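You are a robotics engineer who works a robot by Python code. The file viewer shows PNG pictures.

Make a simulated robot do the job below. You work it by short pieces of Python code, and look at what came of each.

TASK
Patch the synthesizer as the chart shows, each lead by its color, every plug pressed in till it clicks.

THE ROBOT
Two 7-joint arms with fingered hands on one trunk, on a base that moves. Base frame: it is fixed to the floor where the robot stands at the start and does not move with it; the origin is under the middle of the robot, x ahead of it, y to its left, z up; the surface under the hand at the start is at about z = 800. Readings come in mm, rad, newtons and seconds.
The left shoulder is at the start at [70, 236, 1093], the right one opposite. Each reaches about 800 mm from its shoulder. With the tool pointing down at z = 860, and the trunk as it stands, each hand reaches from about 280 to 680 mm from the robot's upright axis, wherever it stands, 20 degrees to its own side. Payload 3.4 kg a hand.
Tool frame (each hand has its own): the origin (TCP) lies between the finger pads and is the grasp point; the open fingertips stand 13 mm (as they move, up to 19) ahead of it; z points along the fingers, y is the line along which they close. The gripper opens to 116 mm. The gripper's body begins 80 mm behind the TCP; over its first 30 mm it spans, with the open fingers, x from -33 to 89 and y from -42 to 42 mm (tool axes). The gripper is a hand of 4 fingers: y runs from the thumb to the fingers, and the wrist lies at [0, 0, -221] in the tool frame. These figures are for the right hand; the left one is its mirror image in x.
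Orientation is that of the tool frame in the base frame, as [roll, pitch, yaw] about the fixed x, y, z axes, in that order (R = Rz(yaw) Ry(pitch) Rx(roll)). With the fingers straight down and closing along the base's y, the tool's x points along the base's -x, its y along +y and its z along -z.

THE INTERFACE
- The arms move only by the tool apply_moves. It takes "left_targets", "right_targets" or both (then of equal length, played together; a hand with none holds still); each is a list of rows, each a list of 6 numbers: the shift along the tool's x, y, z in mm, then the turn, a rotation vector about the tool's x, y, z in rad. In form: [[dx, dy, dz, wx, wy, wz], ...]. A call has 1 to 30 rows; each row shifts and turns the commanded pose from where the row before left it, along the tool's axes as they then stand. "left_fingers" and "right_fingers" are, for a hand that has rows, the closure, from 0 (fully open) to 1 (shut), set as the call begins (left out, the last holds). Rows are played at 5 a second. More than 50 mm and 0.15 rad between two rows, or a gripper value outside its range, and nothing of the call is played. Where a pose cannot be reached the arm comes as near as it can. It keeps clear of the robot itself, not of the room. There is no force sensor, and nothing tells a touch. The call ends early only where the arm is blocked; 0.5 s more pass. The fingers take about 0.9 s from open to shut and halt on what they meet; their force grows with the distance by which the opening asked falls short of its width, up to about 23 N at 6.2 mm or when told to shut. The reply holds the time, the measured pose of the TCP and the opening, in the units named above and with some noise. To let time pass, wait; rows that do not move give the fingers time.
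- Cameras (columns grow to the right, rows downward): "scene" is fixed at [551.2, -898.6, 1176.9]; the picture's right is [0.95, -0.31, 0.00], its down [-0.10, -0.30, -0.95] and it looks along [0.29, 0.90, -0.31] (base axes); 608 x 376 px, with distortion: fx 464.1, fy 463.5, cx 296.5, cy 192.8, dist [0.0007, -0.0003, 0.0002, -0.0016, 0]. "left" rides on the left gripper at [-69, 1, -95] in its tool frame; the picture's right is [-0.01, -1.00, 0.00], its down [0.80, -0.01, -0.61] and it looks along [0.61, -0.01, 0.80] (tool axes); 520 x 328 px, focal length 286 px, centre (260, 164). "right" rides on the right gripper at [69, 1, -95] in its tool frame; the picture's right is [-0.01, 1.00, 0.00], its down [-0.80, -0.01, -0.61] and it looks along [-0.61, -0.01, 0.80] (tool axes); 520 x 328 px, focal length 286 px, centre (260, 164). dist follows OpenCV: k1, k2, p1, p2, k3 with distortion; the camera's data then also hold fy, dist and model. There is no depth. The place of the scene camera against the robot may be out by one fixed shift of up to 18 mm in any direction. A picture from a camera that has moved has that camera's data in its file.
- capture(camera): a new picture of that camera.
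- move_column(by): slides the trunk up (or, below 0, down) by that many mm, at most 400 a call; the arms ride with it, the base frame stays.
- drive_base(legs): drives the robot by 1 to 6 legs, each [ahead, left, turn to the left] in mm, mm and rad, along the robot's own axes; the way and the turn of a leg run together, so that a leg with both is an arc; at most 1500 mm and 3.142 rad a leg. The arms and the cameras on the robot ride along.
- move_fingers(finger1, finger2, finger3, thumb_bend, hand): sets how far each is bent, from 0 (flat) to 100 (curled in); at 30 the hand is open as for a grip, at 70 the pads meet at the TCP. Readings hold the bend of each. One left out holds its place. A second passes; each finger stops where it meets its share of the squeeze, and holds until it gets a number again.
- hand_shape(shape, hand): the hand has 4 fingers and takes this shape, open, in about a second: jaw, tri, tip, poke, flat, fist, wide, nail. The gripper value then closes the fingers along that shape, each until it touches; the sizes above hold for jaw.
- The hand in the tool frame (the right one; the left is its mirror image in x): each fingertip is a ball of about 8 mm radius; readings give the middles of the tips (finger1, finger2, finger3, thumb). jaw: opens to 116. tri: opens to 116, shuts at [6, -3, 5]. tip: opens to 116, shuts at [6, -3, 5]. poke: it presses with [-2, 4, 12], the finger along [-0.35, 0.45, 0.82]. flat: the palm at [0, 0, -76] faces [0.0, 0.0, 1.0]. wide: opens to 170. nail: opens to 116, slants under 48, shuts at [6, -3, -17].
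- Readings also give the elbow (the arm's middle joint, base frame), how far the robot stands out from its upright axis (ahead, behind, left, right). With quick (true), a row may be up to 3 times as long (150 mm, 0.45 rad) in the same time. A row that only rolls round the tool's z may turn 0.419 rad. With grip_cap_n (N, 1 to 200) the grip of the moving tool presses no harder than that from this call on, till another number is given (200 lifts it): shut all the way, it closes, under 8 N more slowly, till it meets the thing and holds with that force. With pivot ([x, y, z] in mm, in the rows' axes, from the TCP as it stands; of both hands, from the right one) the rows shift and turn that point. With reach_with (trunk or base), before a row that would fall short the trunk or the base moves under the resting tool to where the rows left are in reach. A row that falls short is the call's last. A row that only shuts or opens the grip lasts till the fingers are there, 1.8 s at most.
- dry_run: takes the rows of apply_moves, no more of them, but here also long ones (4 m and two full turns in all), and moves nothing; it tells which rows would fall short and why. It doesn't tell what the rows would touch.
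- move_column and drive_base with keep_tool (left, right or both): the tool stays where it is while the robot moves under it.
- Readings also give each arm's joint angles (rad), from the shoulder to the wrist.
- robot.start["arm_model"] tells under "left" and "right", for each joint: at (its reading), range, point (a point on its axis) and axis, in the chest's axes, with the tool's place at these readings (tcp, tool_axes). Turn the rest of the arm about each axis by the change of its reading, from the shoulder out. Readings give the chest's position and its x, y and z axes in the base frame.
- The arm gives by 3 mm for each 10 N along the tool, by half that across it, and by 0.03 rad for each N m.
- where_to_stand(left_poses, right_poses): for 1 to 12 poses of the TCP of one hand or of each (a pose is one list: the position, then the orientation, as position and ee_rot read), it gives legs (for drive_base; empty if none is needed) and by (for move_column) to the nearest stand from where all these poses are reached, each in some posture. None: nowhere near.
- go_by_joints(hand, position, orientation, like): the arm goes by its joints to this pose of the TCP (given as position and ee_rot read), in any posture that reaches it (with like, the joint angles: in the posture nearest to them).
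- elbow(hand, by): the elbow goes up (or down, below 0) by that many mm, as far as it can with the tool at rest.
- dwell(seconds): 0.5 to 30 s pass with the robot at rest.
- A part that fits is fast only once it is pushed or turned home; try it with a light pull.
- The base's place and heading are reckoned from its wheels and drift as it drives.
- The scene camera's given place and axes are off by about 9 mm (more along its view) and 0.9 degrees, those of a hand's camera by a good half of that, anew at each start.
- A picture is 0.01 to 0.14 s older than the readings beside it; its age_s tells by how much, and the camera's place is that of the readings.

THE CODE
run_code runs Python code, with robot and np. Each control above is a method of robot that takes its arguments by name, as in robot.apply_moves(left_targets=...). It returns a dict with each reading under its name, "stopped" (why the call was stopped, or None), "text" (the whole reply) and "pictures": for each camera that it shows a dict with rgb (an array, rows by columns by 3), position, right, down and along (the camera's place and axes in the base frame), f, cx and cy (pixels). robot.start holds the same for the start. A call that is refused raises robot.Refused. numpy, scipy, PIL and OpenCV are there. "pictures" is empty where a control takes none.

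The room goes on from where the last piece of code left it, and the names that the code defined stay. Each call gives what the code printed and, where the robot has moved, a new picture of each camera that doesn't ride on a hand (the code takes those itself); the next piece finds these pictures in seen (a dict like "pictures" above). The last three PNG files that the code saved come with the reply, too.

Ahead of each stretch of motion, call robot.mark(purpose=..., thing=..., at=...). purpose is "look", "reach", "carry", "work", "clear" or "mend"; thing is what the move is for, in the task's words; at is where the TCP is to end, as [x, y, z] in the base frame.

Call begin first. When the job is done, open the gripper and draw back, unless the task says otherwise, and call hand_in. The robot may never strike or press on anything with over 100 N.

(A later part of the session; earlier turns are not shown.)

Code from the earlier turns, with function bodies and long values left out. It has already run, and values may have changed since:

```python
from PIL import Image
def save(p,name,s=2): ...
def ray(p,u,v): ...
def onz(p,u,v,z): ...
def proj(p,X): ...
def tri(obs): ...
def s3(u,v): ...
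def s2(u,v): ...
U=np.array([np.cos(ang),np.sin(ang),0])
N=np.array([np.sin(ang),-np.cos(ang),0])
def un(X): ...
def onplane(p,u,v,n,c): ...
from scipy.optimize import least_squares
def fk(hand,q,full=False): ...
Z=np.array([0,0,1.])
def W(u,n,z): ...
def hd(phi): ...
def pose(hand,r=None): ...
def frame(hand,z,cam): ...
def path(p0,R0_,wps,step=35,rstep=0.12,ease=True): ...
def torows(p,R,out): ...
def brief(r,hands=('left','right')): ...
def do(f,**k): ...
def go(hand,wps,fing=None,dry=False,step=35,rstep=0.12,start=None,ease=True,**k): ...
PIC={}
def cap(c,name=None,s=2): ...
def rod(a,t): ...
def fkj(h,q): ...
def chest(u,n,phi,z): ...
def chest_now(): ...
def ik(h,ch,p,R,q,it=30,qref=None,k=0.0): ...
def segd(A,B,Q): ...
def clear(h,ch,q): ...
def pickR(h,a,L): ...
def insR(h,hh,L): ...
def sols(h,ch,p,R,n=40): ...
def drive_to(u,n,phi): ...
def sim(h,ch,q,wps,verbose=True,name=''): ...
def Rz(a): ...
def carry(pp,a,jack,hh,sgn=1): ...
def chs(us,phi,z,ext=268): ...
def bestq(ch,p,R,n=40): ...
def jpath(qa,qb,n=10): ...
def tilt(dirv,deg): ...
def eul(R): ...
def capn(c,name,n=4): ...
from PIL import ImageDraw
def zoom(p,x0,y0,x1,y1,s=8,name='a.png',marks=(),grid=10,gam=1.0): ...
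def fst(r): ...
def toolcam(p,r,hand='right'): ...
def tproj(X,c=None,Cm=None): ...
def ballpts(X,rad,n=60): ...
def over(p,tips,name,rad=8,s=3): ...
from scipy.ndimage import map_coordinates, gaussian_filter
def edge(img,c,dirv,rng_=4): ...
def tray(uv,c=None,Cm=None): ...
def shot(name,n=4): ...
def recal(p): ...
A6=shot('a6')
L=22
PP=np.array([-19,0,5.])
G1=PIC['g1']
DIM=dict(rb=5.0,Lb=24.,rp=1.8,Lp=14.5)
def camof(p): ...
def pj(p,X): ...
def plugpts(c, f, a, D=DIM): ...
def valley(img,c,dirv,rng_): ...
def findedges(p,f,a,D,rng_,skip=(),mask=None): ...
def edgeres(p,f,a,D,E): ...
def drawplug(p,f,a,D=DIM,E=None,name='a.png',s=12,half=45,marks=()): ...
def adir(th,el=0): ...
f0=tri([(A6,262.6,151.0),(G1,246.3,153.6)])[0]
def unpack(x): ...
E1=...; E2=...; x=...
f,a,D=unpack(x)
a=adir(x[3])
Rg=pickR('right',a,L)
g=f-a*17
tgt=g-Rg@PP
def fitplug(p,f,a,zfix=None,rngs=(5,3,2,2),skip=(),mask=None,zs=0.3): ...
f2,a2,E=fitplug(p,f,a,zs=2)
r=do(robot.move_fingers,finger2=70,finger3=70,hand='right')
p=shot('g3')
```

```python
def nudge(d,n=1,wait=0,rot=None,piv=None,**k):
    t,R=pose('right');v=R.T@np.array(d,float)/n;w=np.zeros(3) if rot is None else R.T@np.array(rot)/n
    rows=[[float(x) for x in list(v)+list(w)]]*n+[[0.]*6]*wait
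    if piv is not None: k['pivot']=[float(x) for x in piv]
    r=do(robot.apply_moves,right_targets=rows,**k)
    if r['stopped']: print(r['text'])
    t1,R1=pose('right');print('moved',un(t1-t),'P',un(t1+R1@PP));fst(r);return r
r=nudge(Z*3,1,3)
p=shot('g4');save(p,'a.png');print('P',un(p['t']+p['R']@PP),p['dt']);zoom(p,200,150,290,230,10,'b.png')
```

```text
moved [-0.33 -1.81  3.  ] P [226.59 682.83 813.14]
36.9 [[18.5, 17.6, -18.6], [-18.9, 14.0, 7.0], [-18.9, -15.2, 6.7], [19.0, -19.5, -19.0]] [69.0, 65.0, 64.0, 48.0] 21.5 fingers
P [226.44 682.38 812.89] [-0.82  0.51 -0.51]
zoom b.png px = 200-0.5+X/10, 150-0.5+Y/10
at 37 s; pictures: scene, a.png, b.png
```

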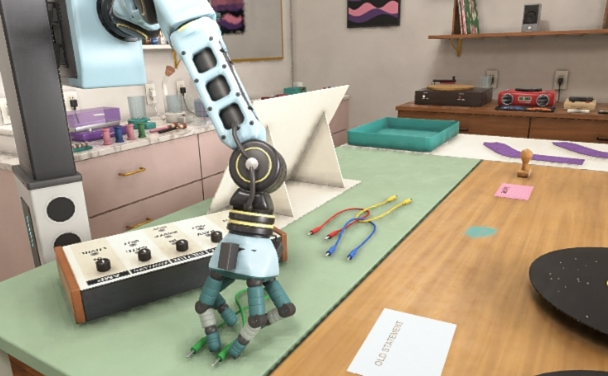

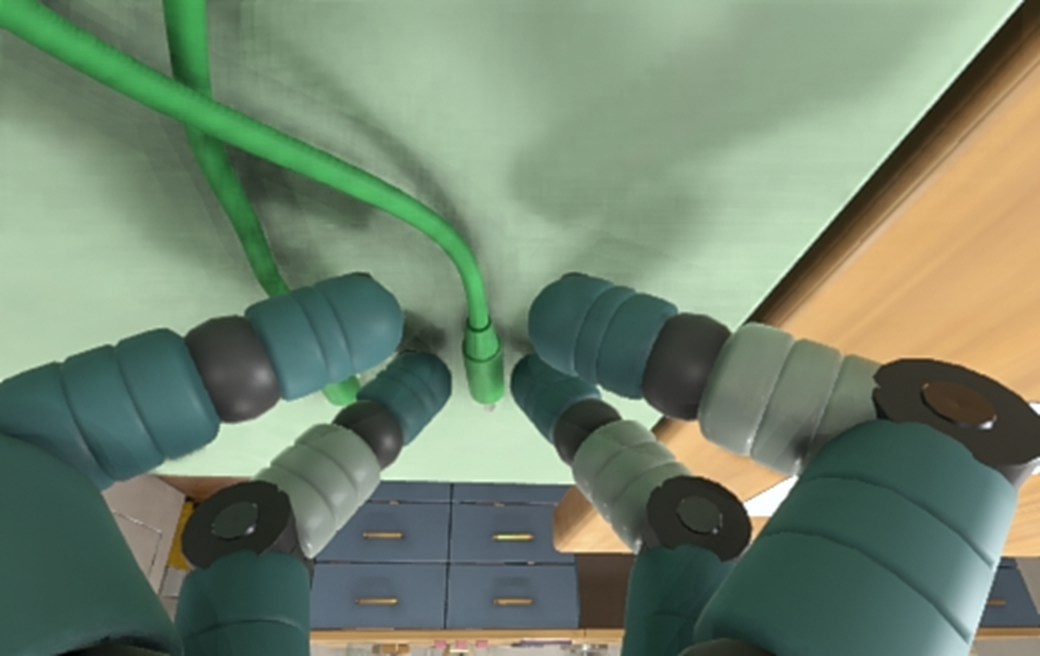

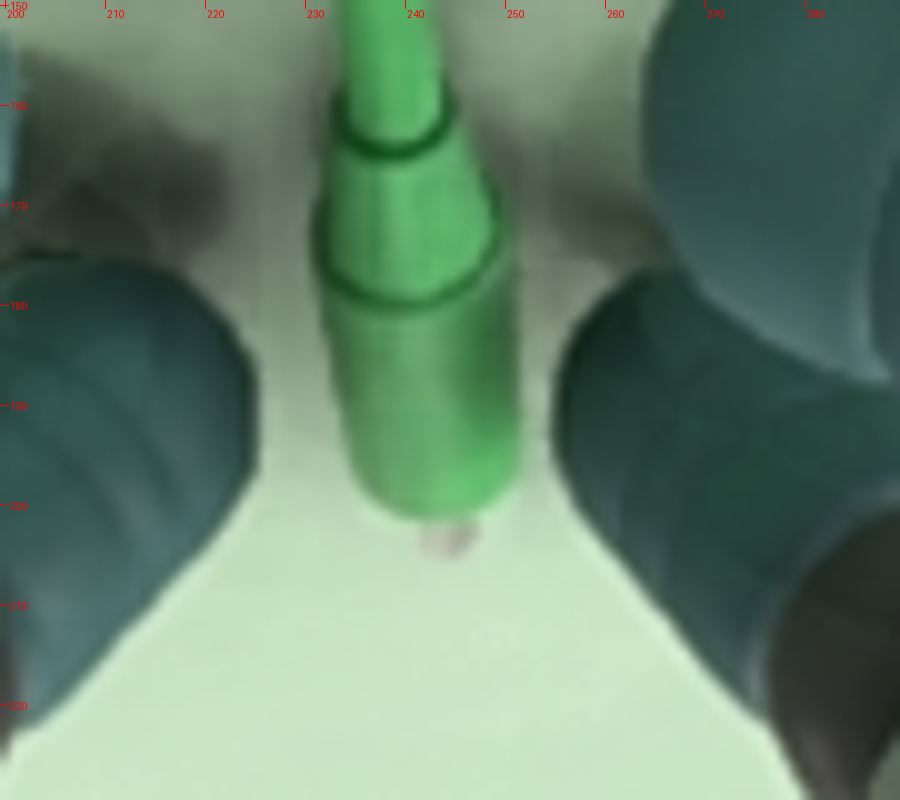

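```python
r=do(robot.dwell,seconds=1.0);fst(r)
p=shot('g4');print('P',un(p['t']+p['R']@PP),p['dt']);zoom(p,200,150,290,230,10,'b.png')
ps=capn('scene','s7',6);zoom(ps,175,300,275,375,12,'c.png')
```

```text
37.9 [[18.5, 17.6, -18.6], [-19.6, 13.0, 8.0], [-19.4, -15.5, 7.0], [19.0, -19.5, -19.0]] [69.0, 66.0, 63.0, 48.0] 21.5 fingers
P [227.93 683.11 813.36] [-0.81  1.26  0.55]
zoom b.png px = 200-0.5+X/10, 150-0.5+Y/10
zoom c.png px = 175-0.5+X/12, 300-0.5+Y/12
at 38 s; pictures: scene, b.png, c.png
```

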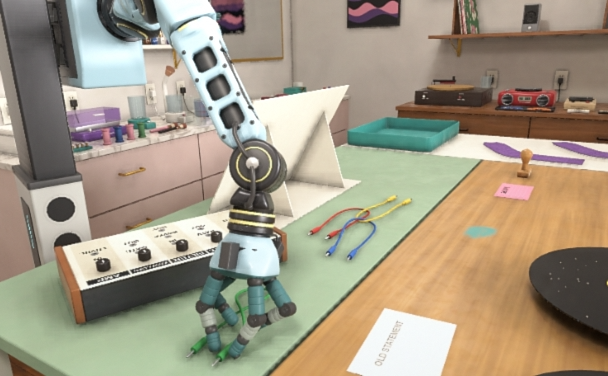

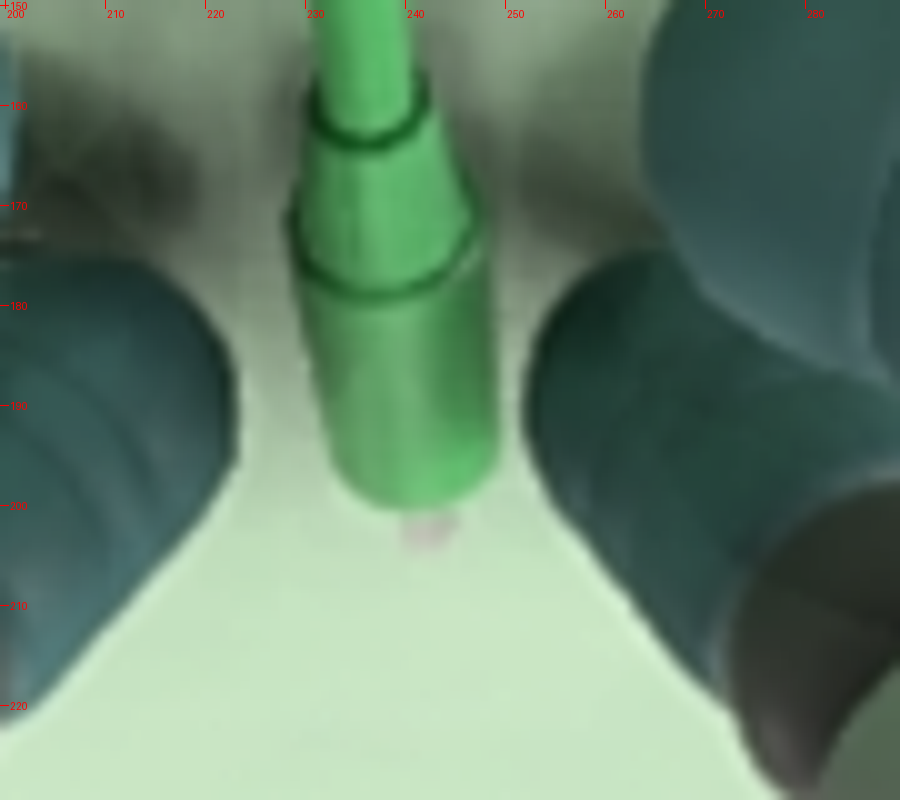

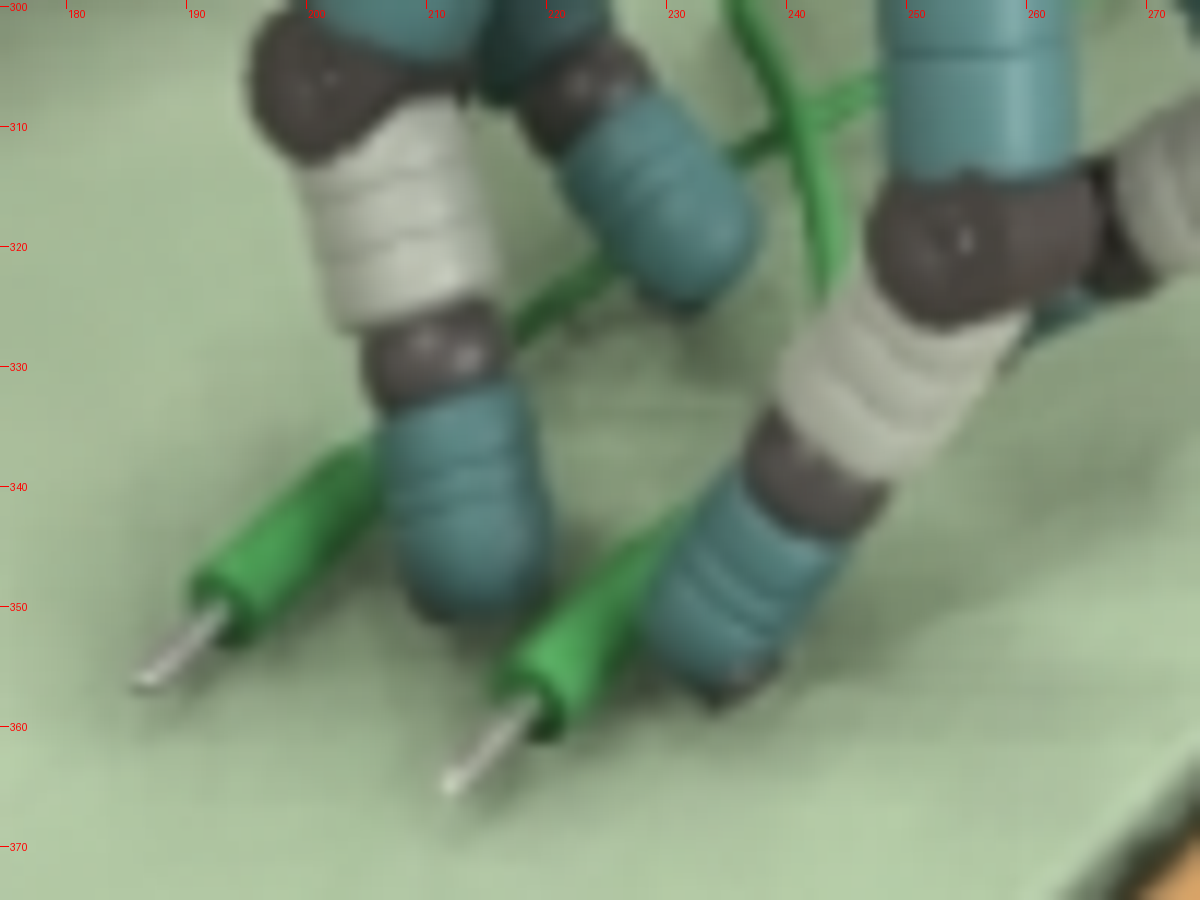

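```python
robot.mark(purpose='mend',thing='green plug',at=[float(v) for v in pose('right')[0]])
r=do(robot.move_fingers,finger2=63,finger3=63,hand='right');fst(r)
t,R=pose('right');print(un(t+R@PP))
r=nudge(Z*1.8,1,0)
p=shot('g5');print('P',un(p['t']+p['R']@PP),p['dt']);zoom(p,200,150,290,230,10,'b.png')
f2,a2,E=fitplug(p,f2,a,zfix=805.3);print('in tool',p['R'].T@(f2-a2*17-p['t']),p['R'].T@a2)
ps=capn('scene','s7',6);zoom(ps,175,300,275,375,12,'c.png')
```

```text
39.3 [[18.5, 17.6, -18.6], [-18.8, 15.2, 9.0], [-19.1, -18.8, 5.3], [19.0, -19.5, -19.0]] [69.0, 64.0, 63.0, 48.0] 21.5 fingers
[226.85 685.87 813.92]
moved [ 0.41 -1.47  0.  ] P [227.26 684.41 813.88]
40.2 [[18.5, 17.6, -18.6], [-18.7, 14.8, 7.8], [-19.1, -18.8, 5.3], [19.0, -19.5, -19.0]] [69.0, 64.0, 63.0, 48.0] 21.5 fingers
P [227.34 683.28 814.2 ] [-1.29  1.85  0.65]
zoom b.png px = 200-0.5+X/10, 150-0.5+Y/10
fit [210.71 684.31 805.21] 172.5 rms 0.25 {'sideA': 14, 'sideB': 14, 'front': 17, 'shoulder': 17, 'tip': 11}
in tool [-15.25  -1.17  13.18] [-0.93  0.    0.38]
zoom c.png px = 175-0.5+X/12, 300-0.5+Y/12
at 40 s; pictures: scene, b.png, c.png
```

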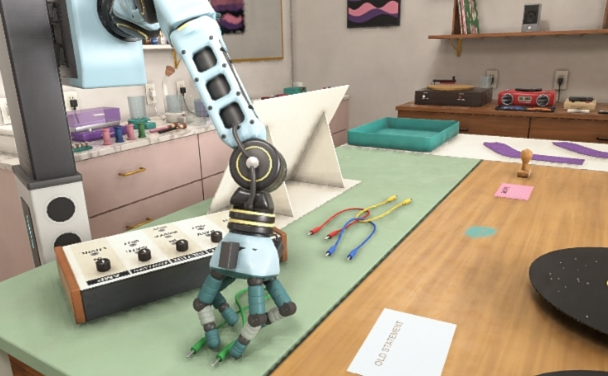

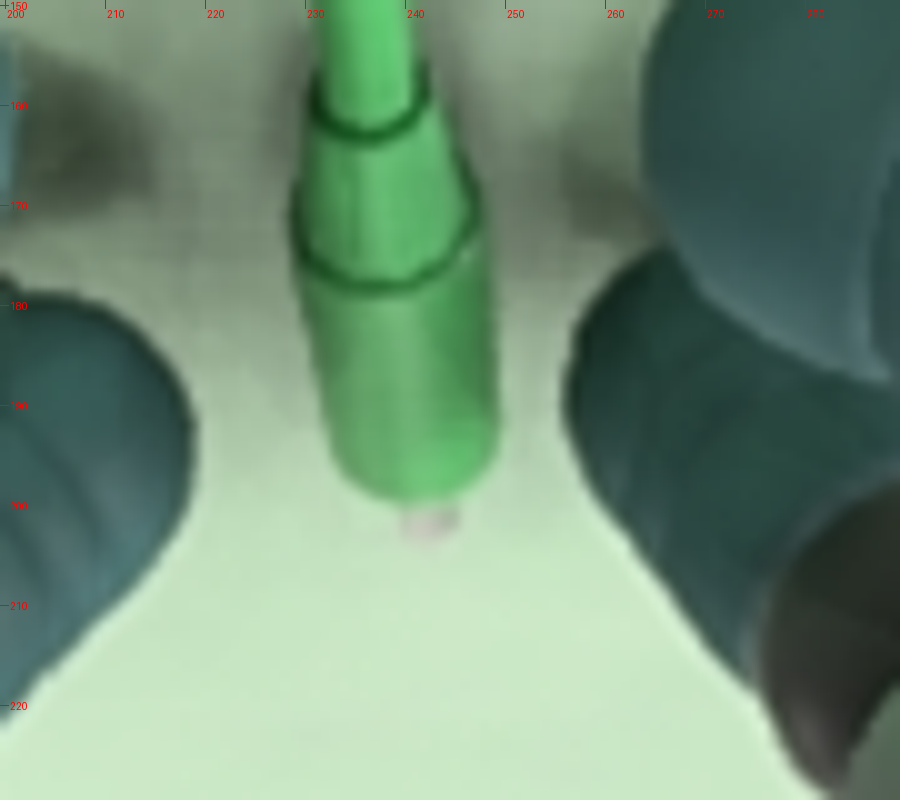

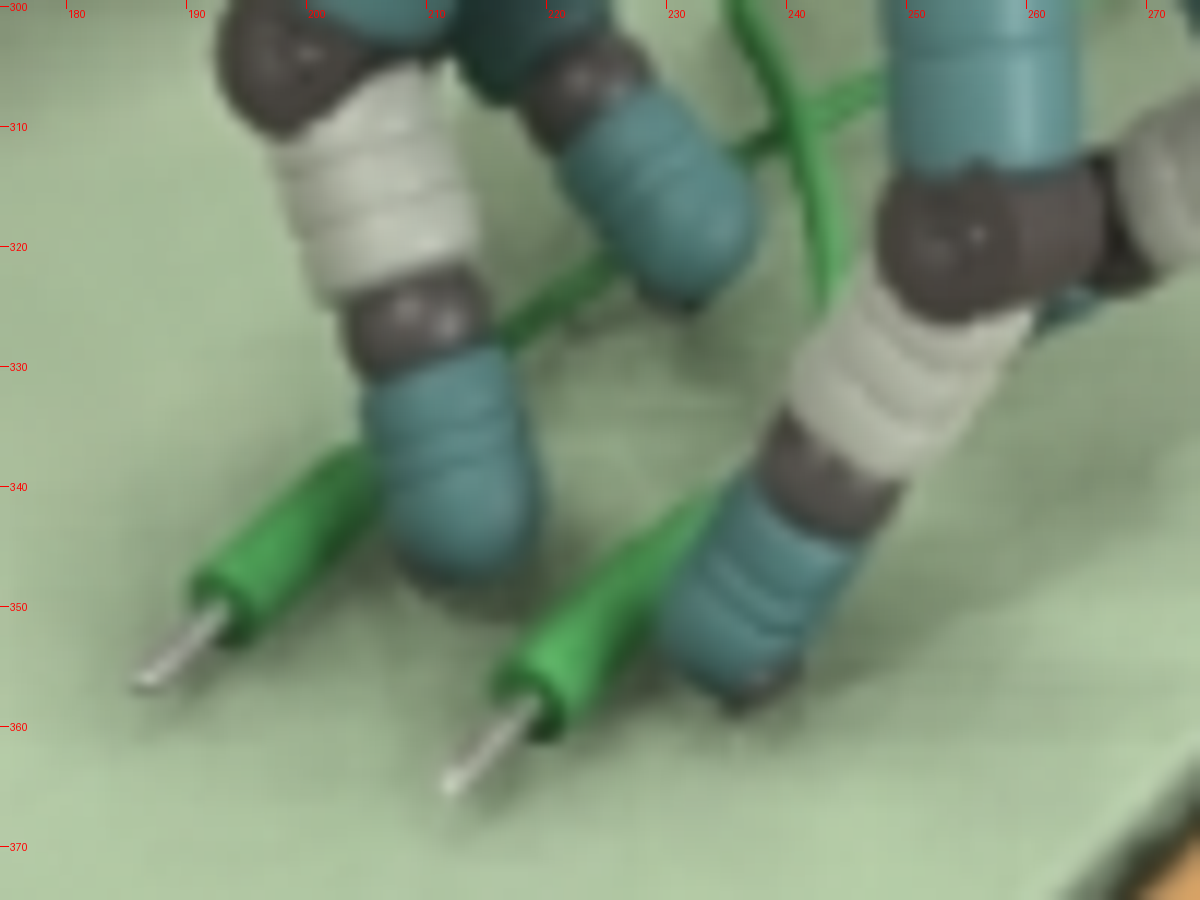

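```python
r=do(robot.move_fingers,finger2=61,hand='right');fst(r)
p=shot('g5');print('P',un(p['t']+p['R']@PP),p['dt']);zoom(p,200,150,290,230,10,'b.png')
f2,a2,E=fitplug(p,f2,a,zfix=805.3);print('in tool',p['R'].T@(f2-a2*17-p['t']),p['R'].T@a2)
ps=capn('scene','s7',6);zoom(ps,175,300,275,375,12,'c.png')
```

```text
41.6 [[18.5, 17.6, -18.6], [-18.8, 19.9, 9.5], [-19.1, -18.8, 5.3], [19.0, -19.5, -19.0]] [69.0, 60.0, 63.0, 48.0] 21.5 fingers
P [227.99 683.08 814.08] [1.05 2.38 0.78]
zoom b.png px = 200-0.5+X/10, 150-0.5+Y/10
fit [210.8  683.82 804.16] 172.8 rms 0.3 {'sideA': 14, 'sideB': 14, 'front': 17, 'shoulder': 17, 'tip': 11}
in tool [-15.37  -1.49  14.22] [-0.93 -0.    0.38]
zoom c.png px = 175-0.5+X/12, 300-0.5+Y/12
at 42 s; pictures: scene, b.png, c.png
```

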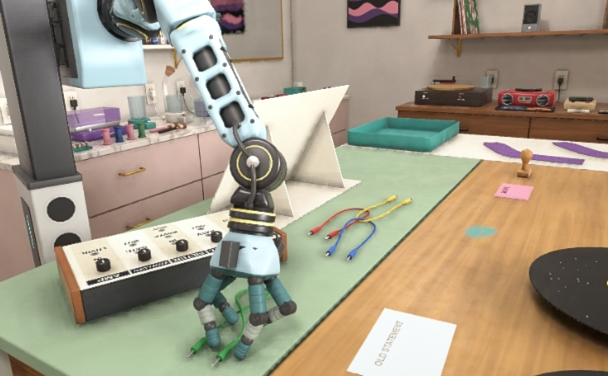

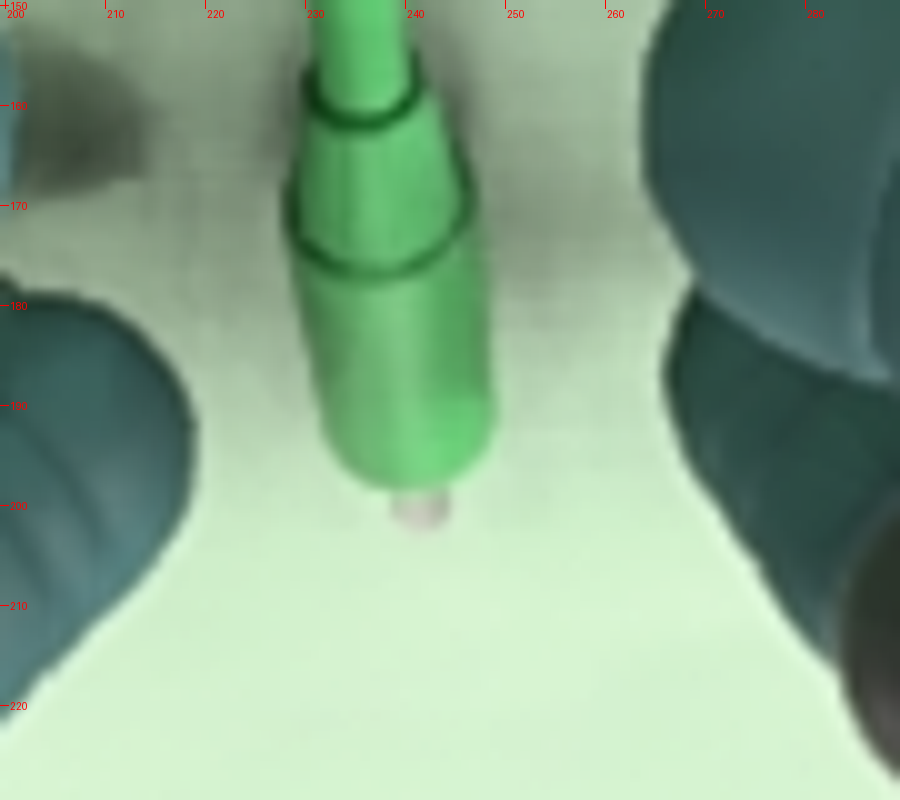

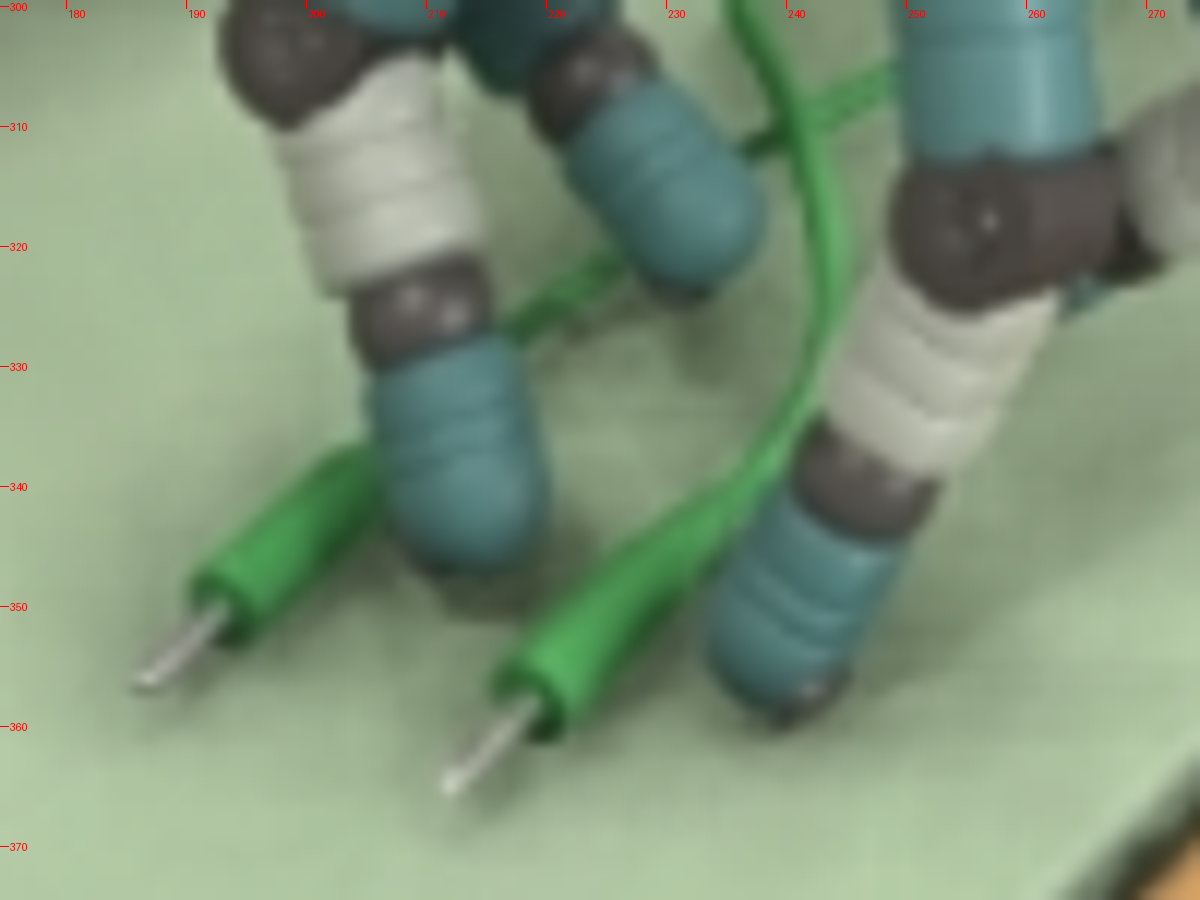

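```python
r=do(robot.move_fingers,finger2=56,hand='right');fst(r)
t,R=pose('right');print(un(t+R@PP))
p=shot('g5');print('P',un(p['t']+p['R']@PP),p['dt']);zoom(p,200,150,290,230,10,'b.png')
f2,a2,E=fitplug(p,f2,a,zfix=805.3);print('in tool',p['R'].T@(f2-a2*17-p['t']),p['R'].T@a2)
ps=capn('scene','s7',6);zoom(ps,175,300,275,375,12,'c.png')
```

```text
43.1 [[18.5, 17.6, -18.6], [-18.5, 27.1, 10.2], [-19.1, -18.8, 5.3], [19.0, -19.5, -19.0]] [69.0, 55.0, 63.0, 48.0] 21.5 fingers
[226.83 683.66 813.74]
P [227.9  682.97 814.19] [0.79 2.4  0.94]
zoom b.png px = 200-0.5+X/10, 150-0.5+Y/10
fit [211.24 683.71 804.36] 172.8 rms 0.3 {'sideA': 14, 'sideB': 14, 'front': 17, 'shoulder': 17, 'tip': 11}
in tool [-14.9   -1.42  13.93] [-0.92 -0.    0.38]
zoom c.png px = 175-0.5+X/12, 300-0.5+Y/12
at 43 s; pictures: scene, b.png, c.png
```

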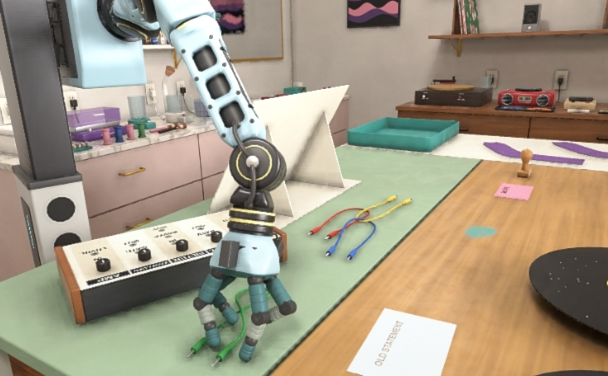

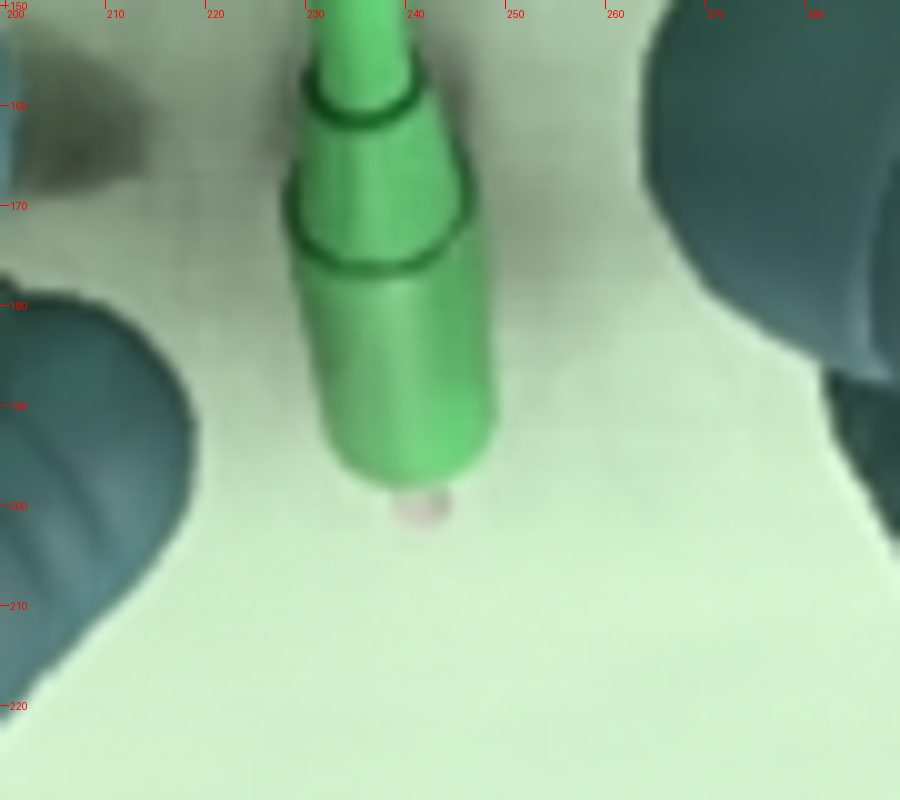

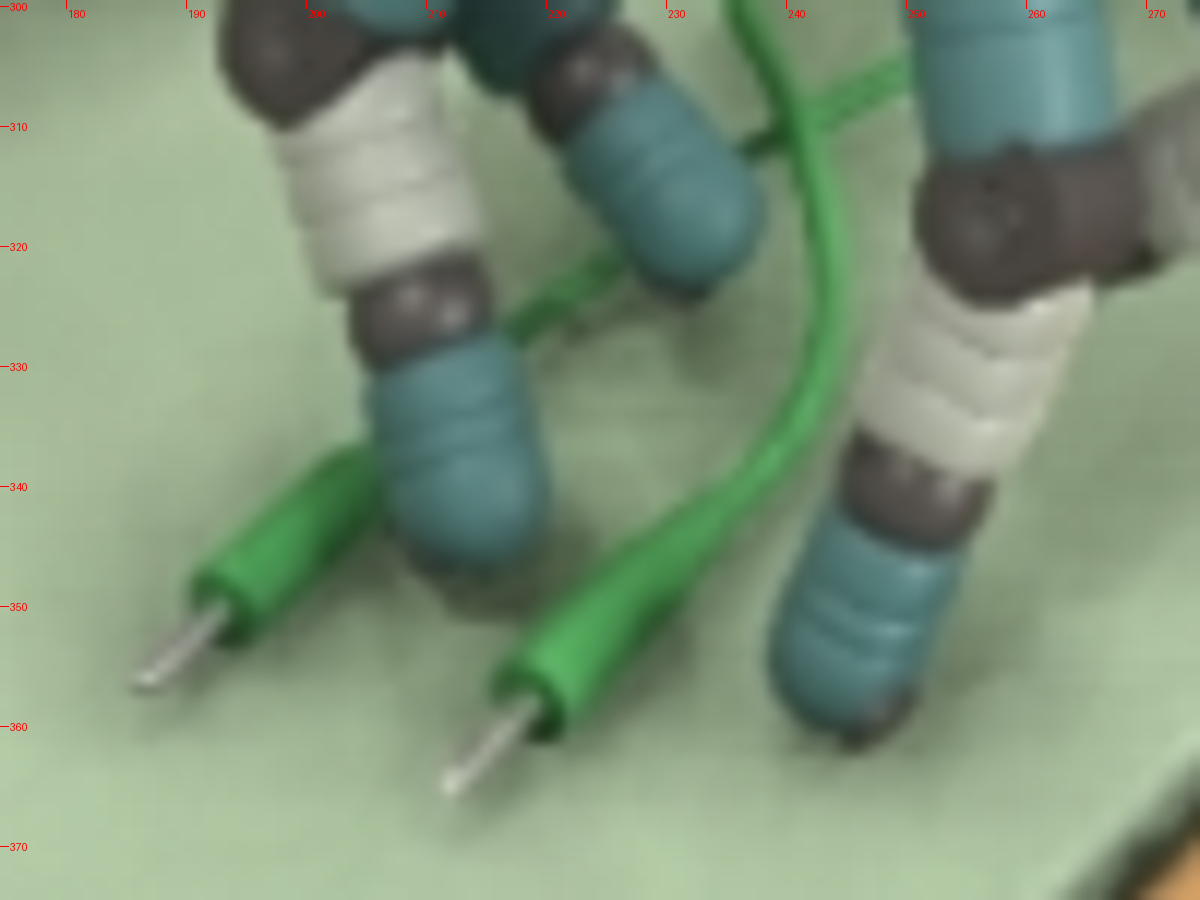

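```python
r=nudge(Z*8,1,4)
p=shot('g5');print('P',un(p['t']+p['R']@PP),p['dt'])
ps=capn('scene','s7',6);zoom(ps,175,300,275,375,12,'c.png')
```

```text
moved [-0.17 -0.91  6.9 ] P [226.65 682.8  820.46]
44.2 [[18.5, 17.6, -18.6], [-18.6, 28.0, 5.3], [-19.1, -18.8, 5.3], [19.0, -19.5, -19.0]] [69.0, 56.0, 63.0, 48.0] 21.5 fingers
P [227.32 681.86 820.03] [-0.13  2.28 -0.91]
zoom c.png px = 175-0.5+X/12, 300-0.5+Y/12
at 44 s; pictures: scene, c.png
```

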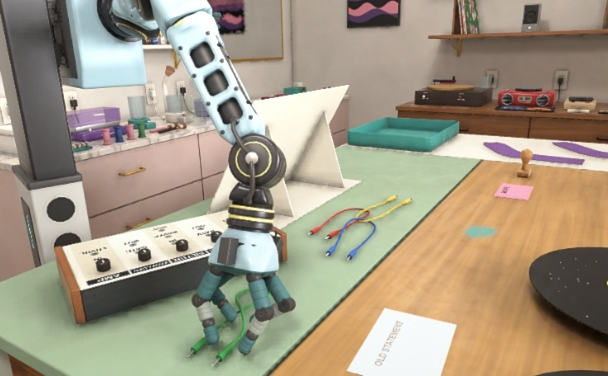

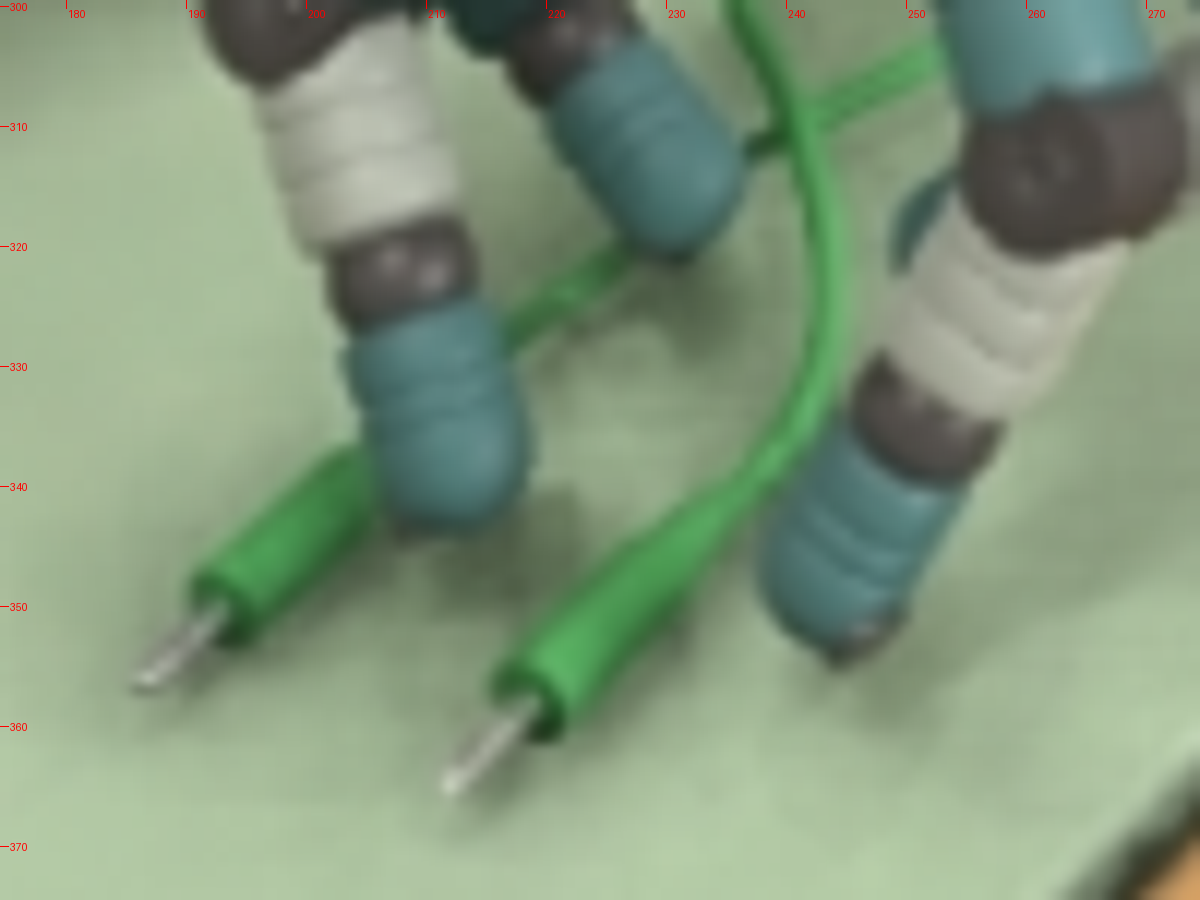

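```python
r=do(robot.move_fingers,finger2=63,hand='right');fst(r)
p=shot('g5');print('P',un(p['t']+p['R']@PP),p['dt'])
f2,a2,E=fitplug(p,f2,a,zfix=805.3);print('in tool',p['R'].T@(f2-a2*17-p['t']),p['R'].T@a2)
g=f2-a2*17;d=g-(p['t']+p['R']@PP);d[2]=-8.9;print(un(d))
robot.mark(purpose='reach',thing='green plug',at=[float(v) for v in p['t']+d])
r=nudge(d,2)
p=shot('g6');print('P',un(p['t']+p['R']@PP),p['dt'])
f2,a2,E=fitplug(p,f2,a,zfix=805.3);print('in tool',p['R'].T@(f2-a2*17-p['t']),p['R'].T@a2)
ps=capn('scene','s7',6);zoom(ps,175,300,275,375,12,'c.png')
```

```text
45.1 [[18.5, 17.6, -18.6], [-19.1, 19.7, 4.3], [-19.1, -18.8, 5.3], [19.0, -19.5, -19.0]] [69.0, 63.0, 63.0, 48.0] 21.5 fingers
P [227.38 681.79 820.09] [-0.13  2.28 -0.81]
fit [211.31 683.87 805.19] 172.6 rms 0.29 {'sideA': 14, 'sideB': 14, 'front': 17, 'shoulder': 17, 'tip': 11}
in tool [-12.68   0.01  18.51] [-0.93  0.    0.38]
[ 0.79 -0.11 -8.9 ]
moved [ 1.1   1.02 -9.9 ] P [227.82 683.75 810.56]
46.2 [[18.5, 17.6, -18.6], [-19.9, 17.7, 4.9], [-19.1, -18.8, 5.3], [19.0, -19.5, -19.0]] [69.0, 63.0, 63.0, 48.0] 21.5 fingers
P [227.75 682.43 810.94] [-1.74  1.95  0.72]
fit [211.3  684.37 804.62] 172.7 rms 0.29 {'sideA': 14, 'sideB': 14, 'front': 17, 'shoulder': 17, 'tip': 11}
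in tool [-16.24  -0.17  10.69] [-0.93 -0.    0.37]
zoom c.png px = 175-0.5+X/12, 300-0.5+Y/12
at 46 s; pictures: scene, c.png
```

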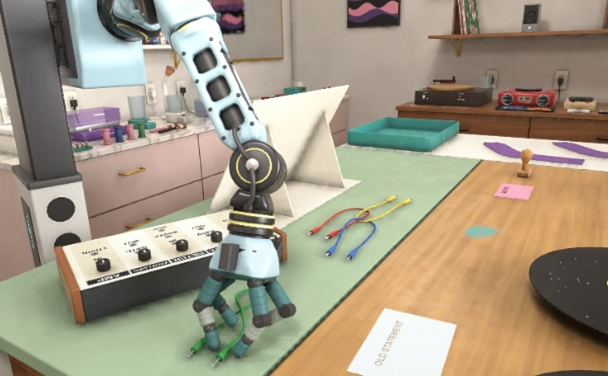

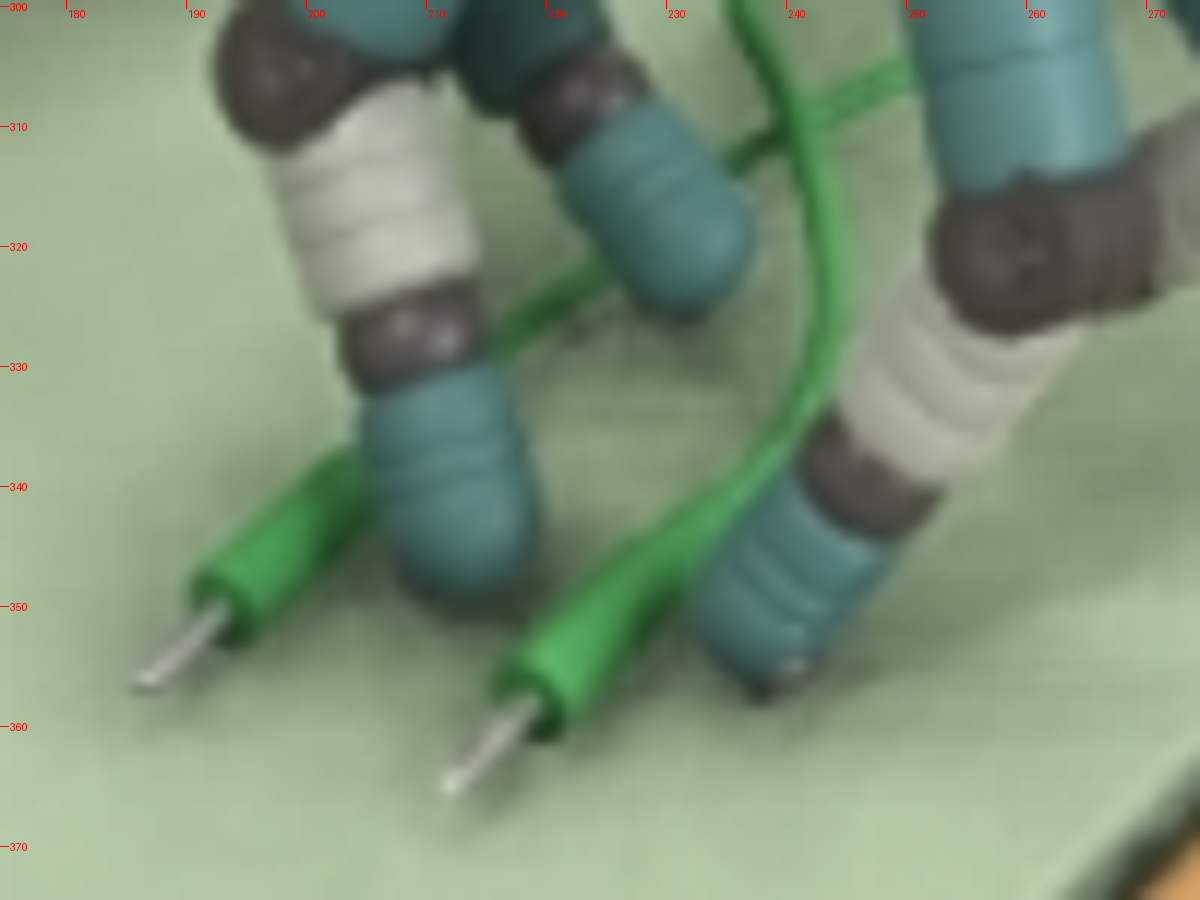

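```python
r=do(robot.move_fingers,finger2=70,finger3=70,hand='right');fst(r)
p=shot('g7');print('P',un(p['t']+p['R']@PP),p['dt']);zoom(p,200,150,290,230,10,'b.png')
ps=capn('scene','s7',6);zoom(ps,175,300,275,375,12,'c.png')
```

```text
47.7 [[18.5, 17.6, -18.6], [-18.5, 11.0, 4.5], [-18.3, -5.6, 4.0], [19.0, -19.5, -19.0]] [69.0, 68.0, 71.0, 48.0] 21.5 fingers
P [227.66 682.05 811.52] [-1.95  1.99  0.81]
zoom b.png px = 200-0.5+X/10, 150-0.5+Y/10
zoom c.png px = 175-0.5+X/12, 300-0.5+Y/12
at 48 s; pictures: scene, b.png, c.png
```

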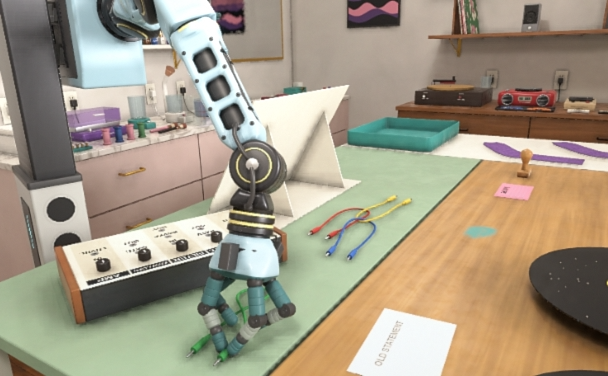

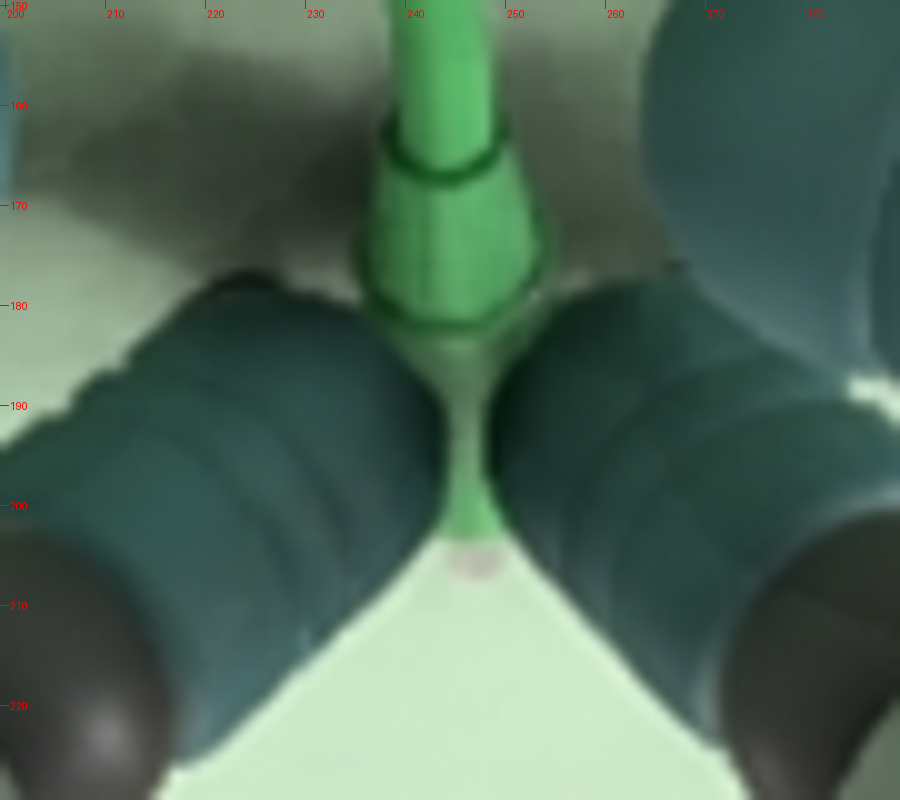

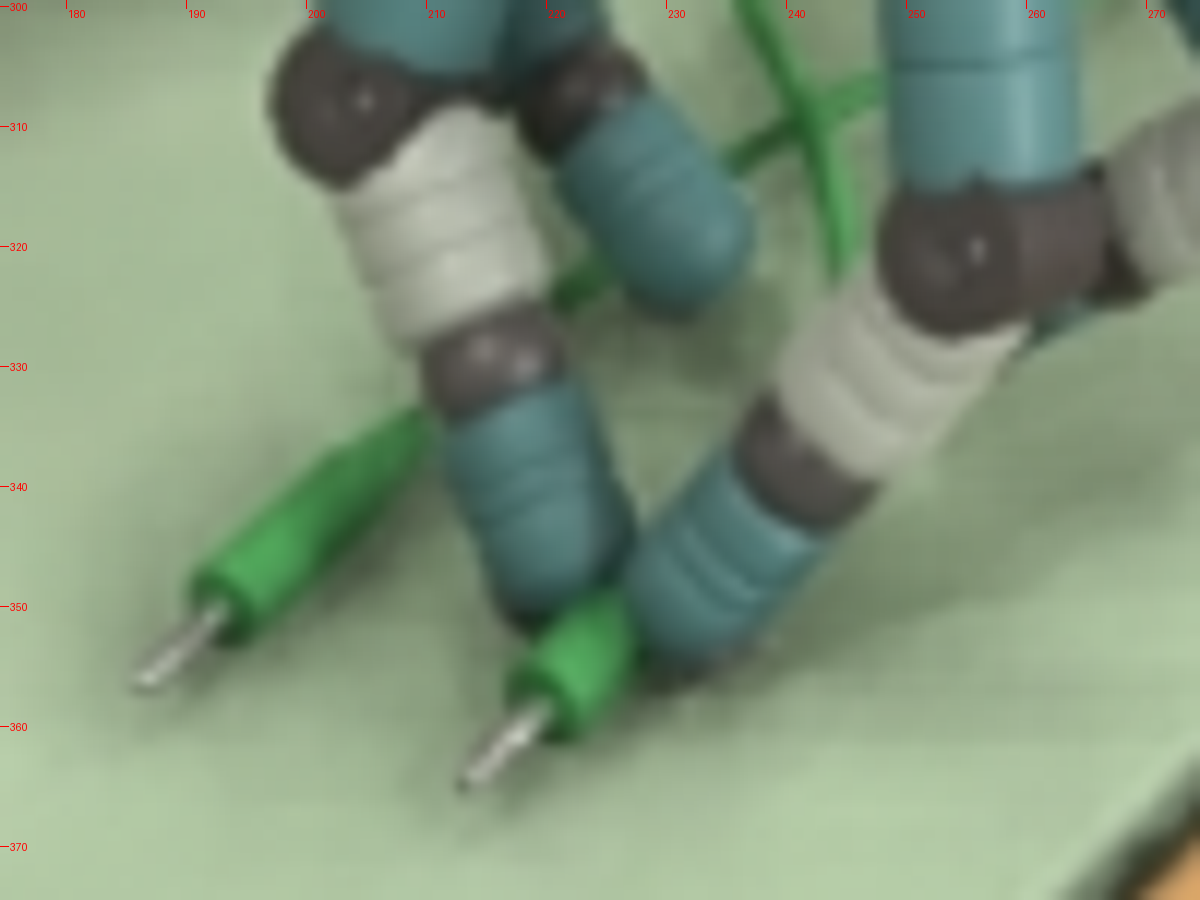

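```python
robot.mark(purpose='carry',thing='green plug',at=[float(v) for v in pose('right')[0]+Z*14])
r=nudge(Z*14,2,1)
p=shot('g8');print('P',un(p['t']+p['R']@PP),p['dt']);zoom(p,200,130,290,230,10,'b.png')
ps=capn('scene','s7',6);zoom(ps,175,300,275,375,12,'c.png')
```

```text
moved [-0.75 -0.35 13.3 ] P [227.04 683.11 824.36]
48.6 [[18.5, 17.6, -18.6], [-19.4, 7.5, 5.0], [-18.8, -7.6, 4.3], [19.0, -19.5, -19.0]] [69.0, 70.0, 70.0, 48.0] 21.5 fingers
P [228.01 682.07 824.71] [0.2  2.84 0.68]
zoom b.png px = 200-0.5+X/10, 130-0.5+Y/10
zoom c.png px = 175-0.5+X/12, 300-0.5+Y/12
at 49 s; pictures: scene, b.png, c.png
```

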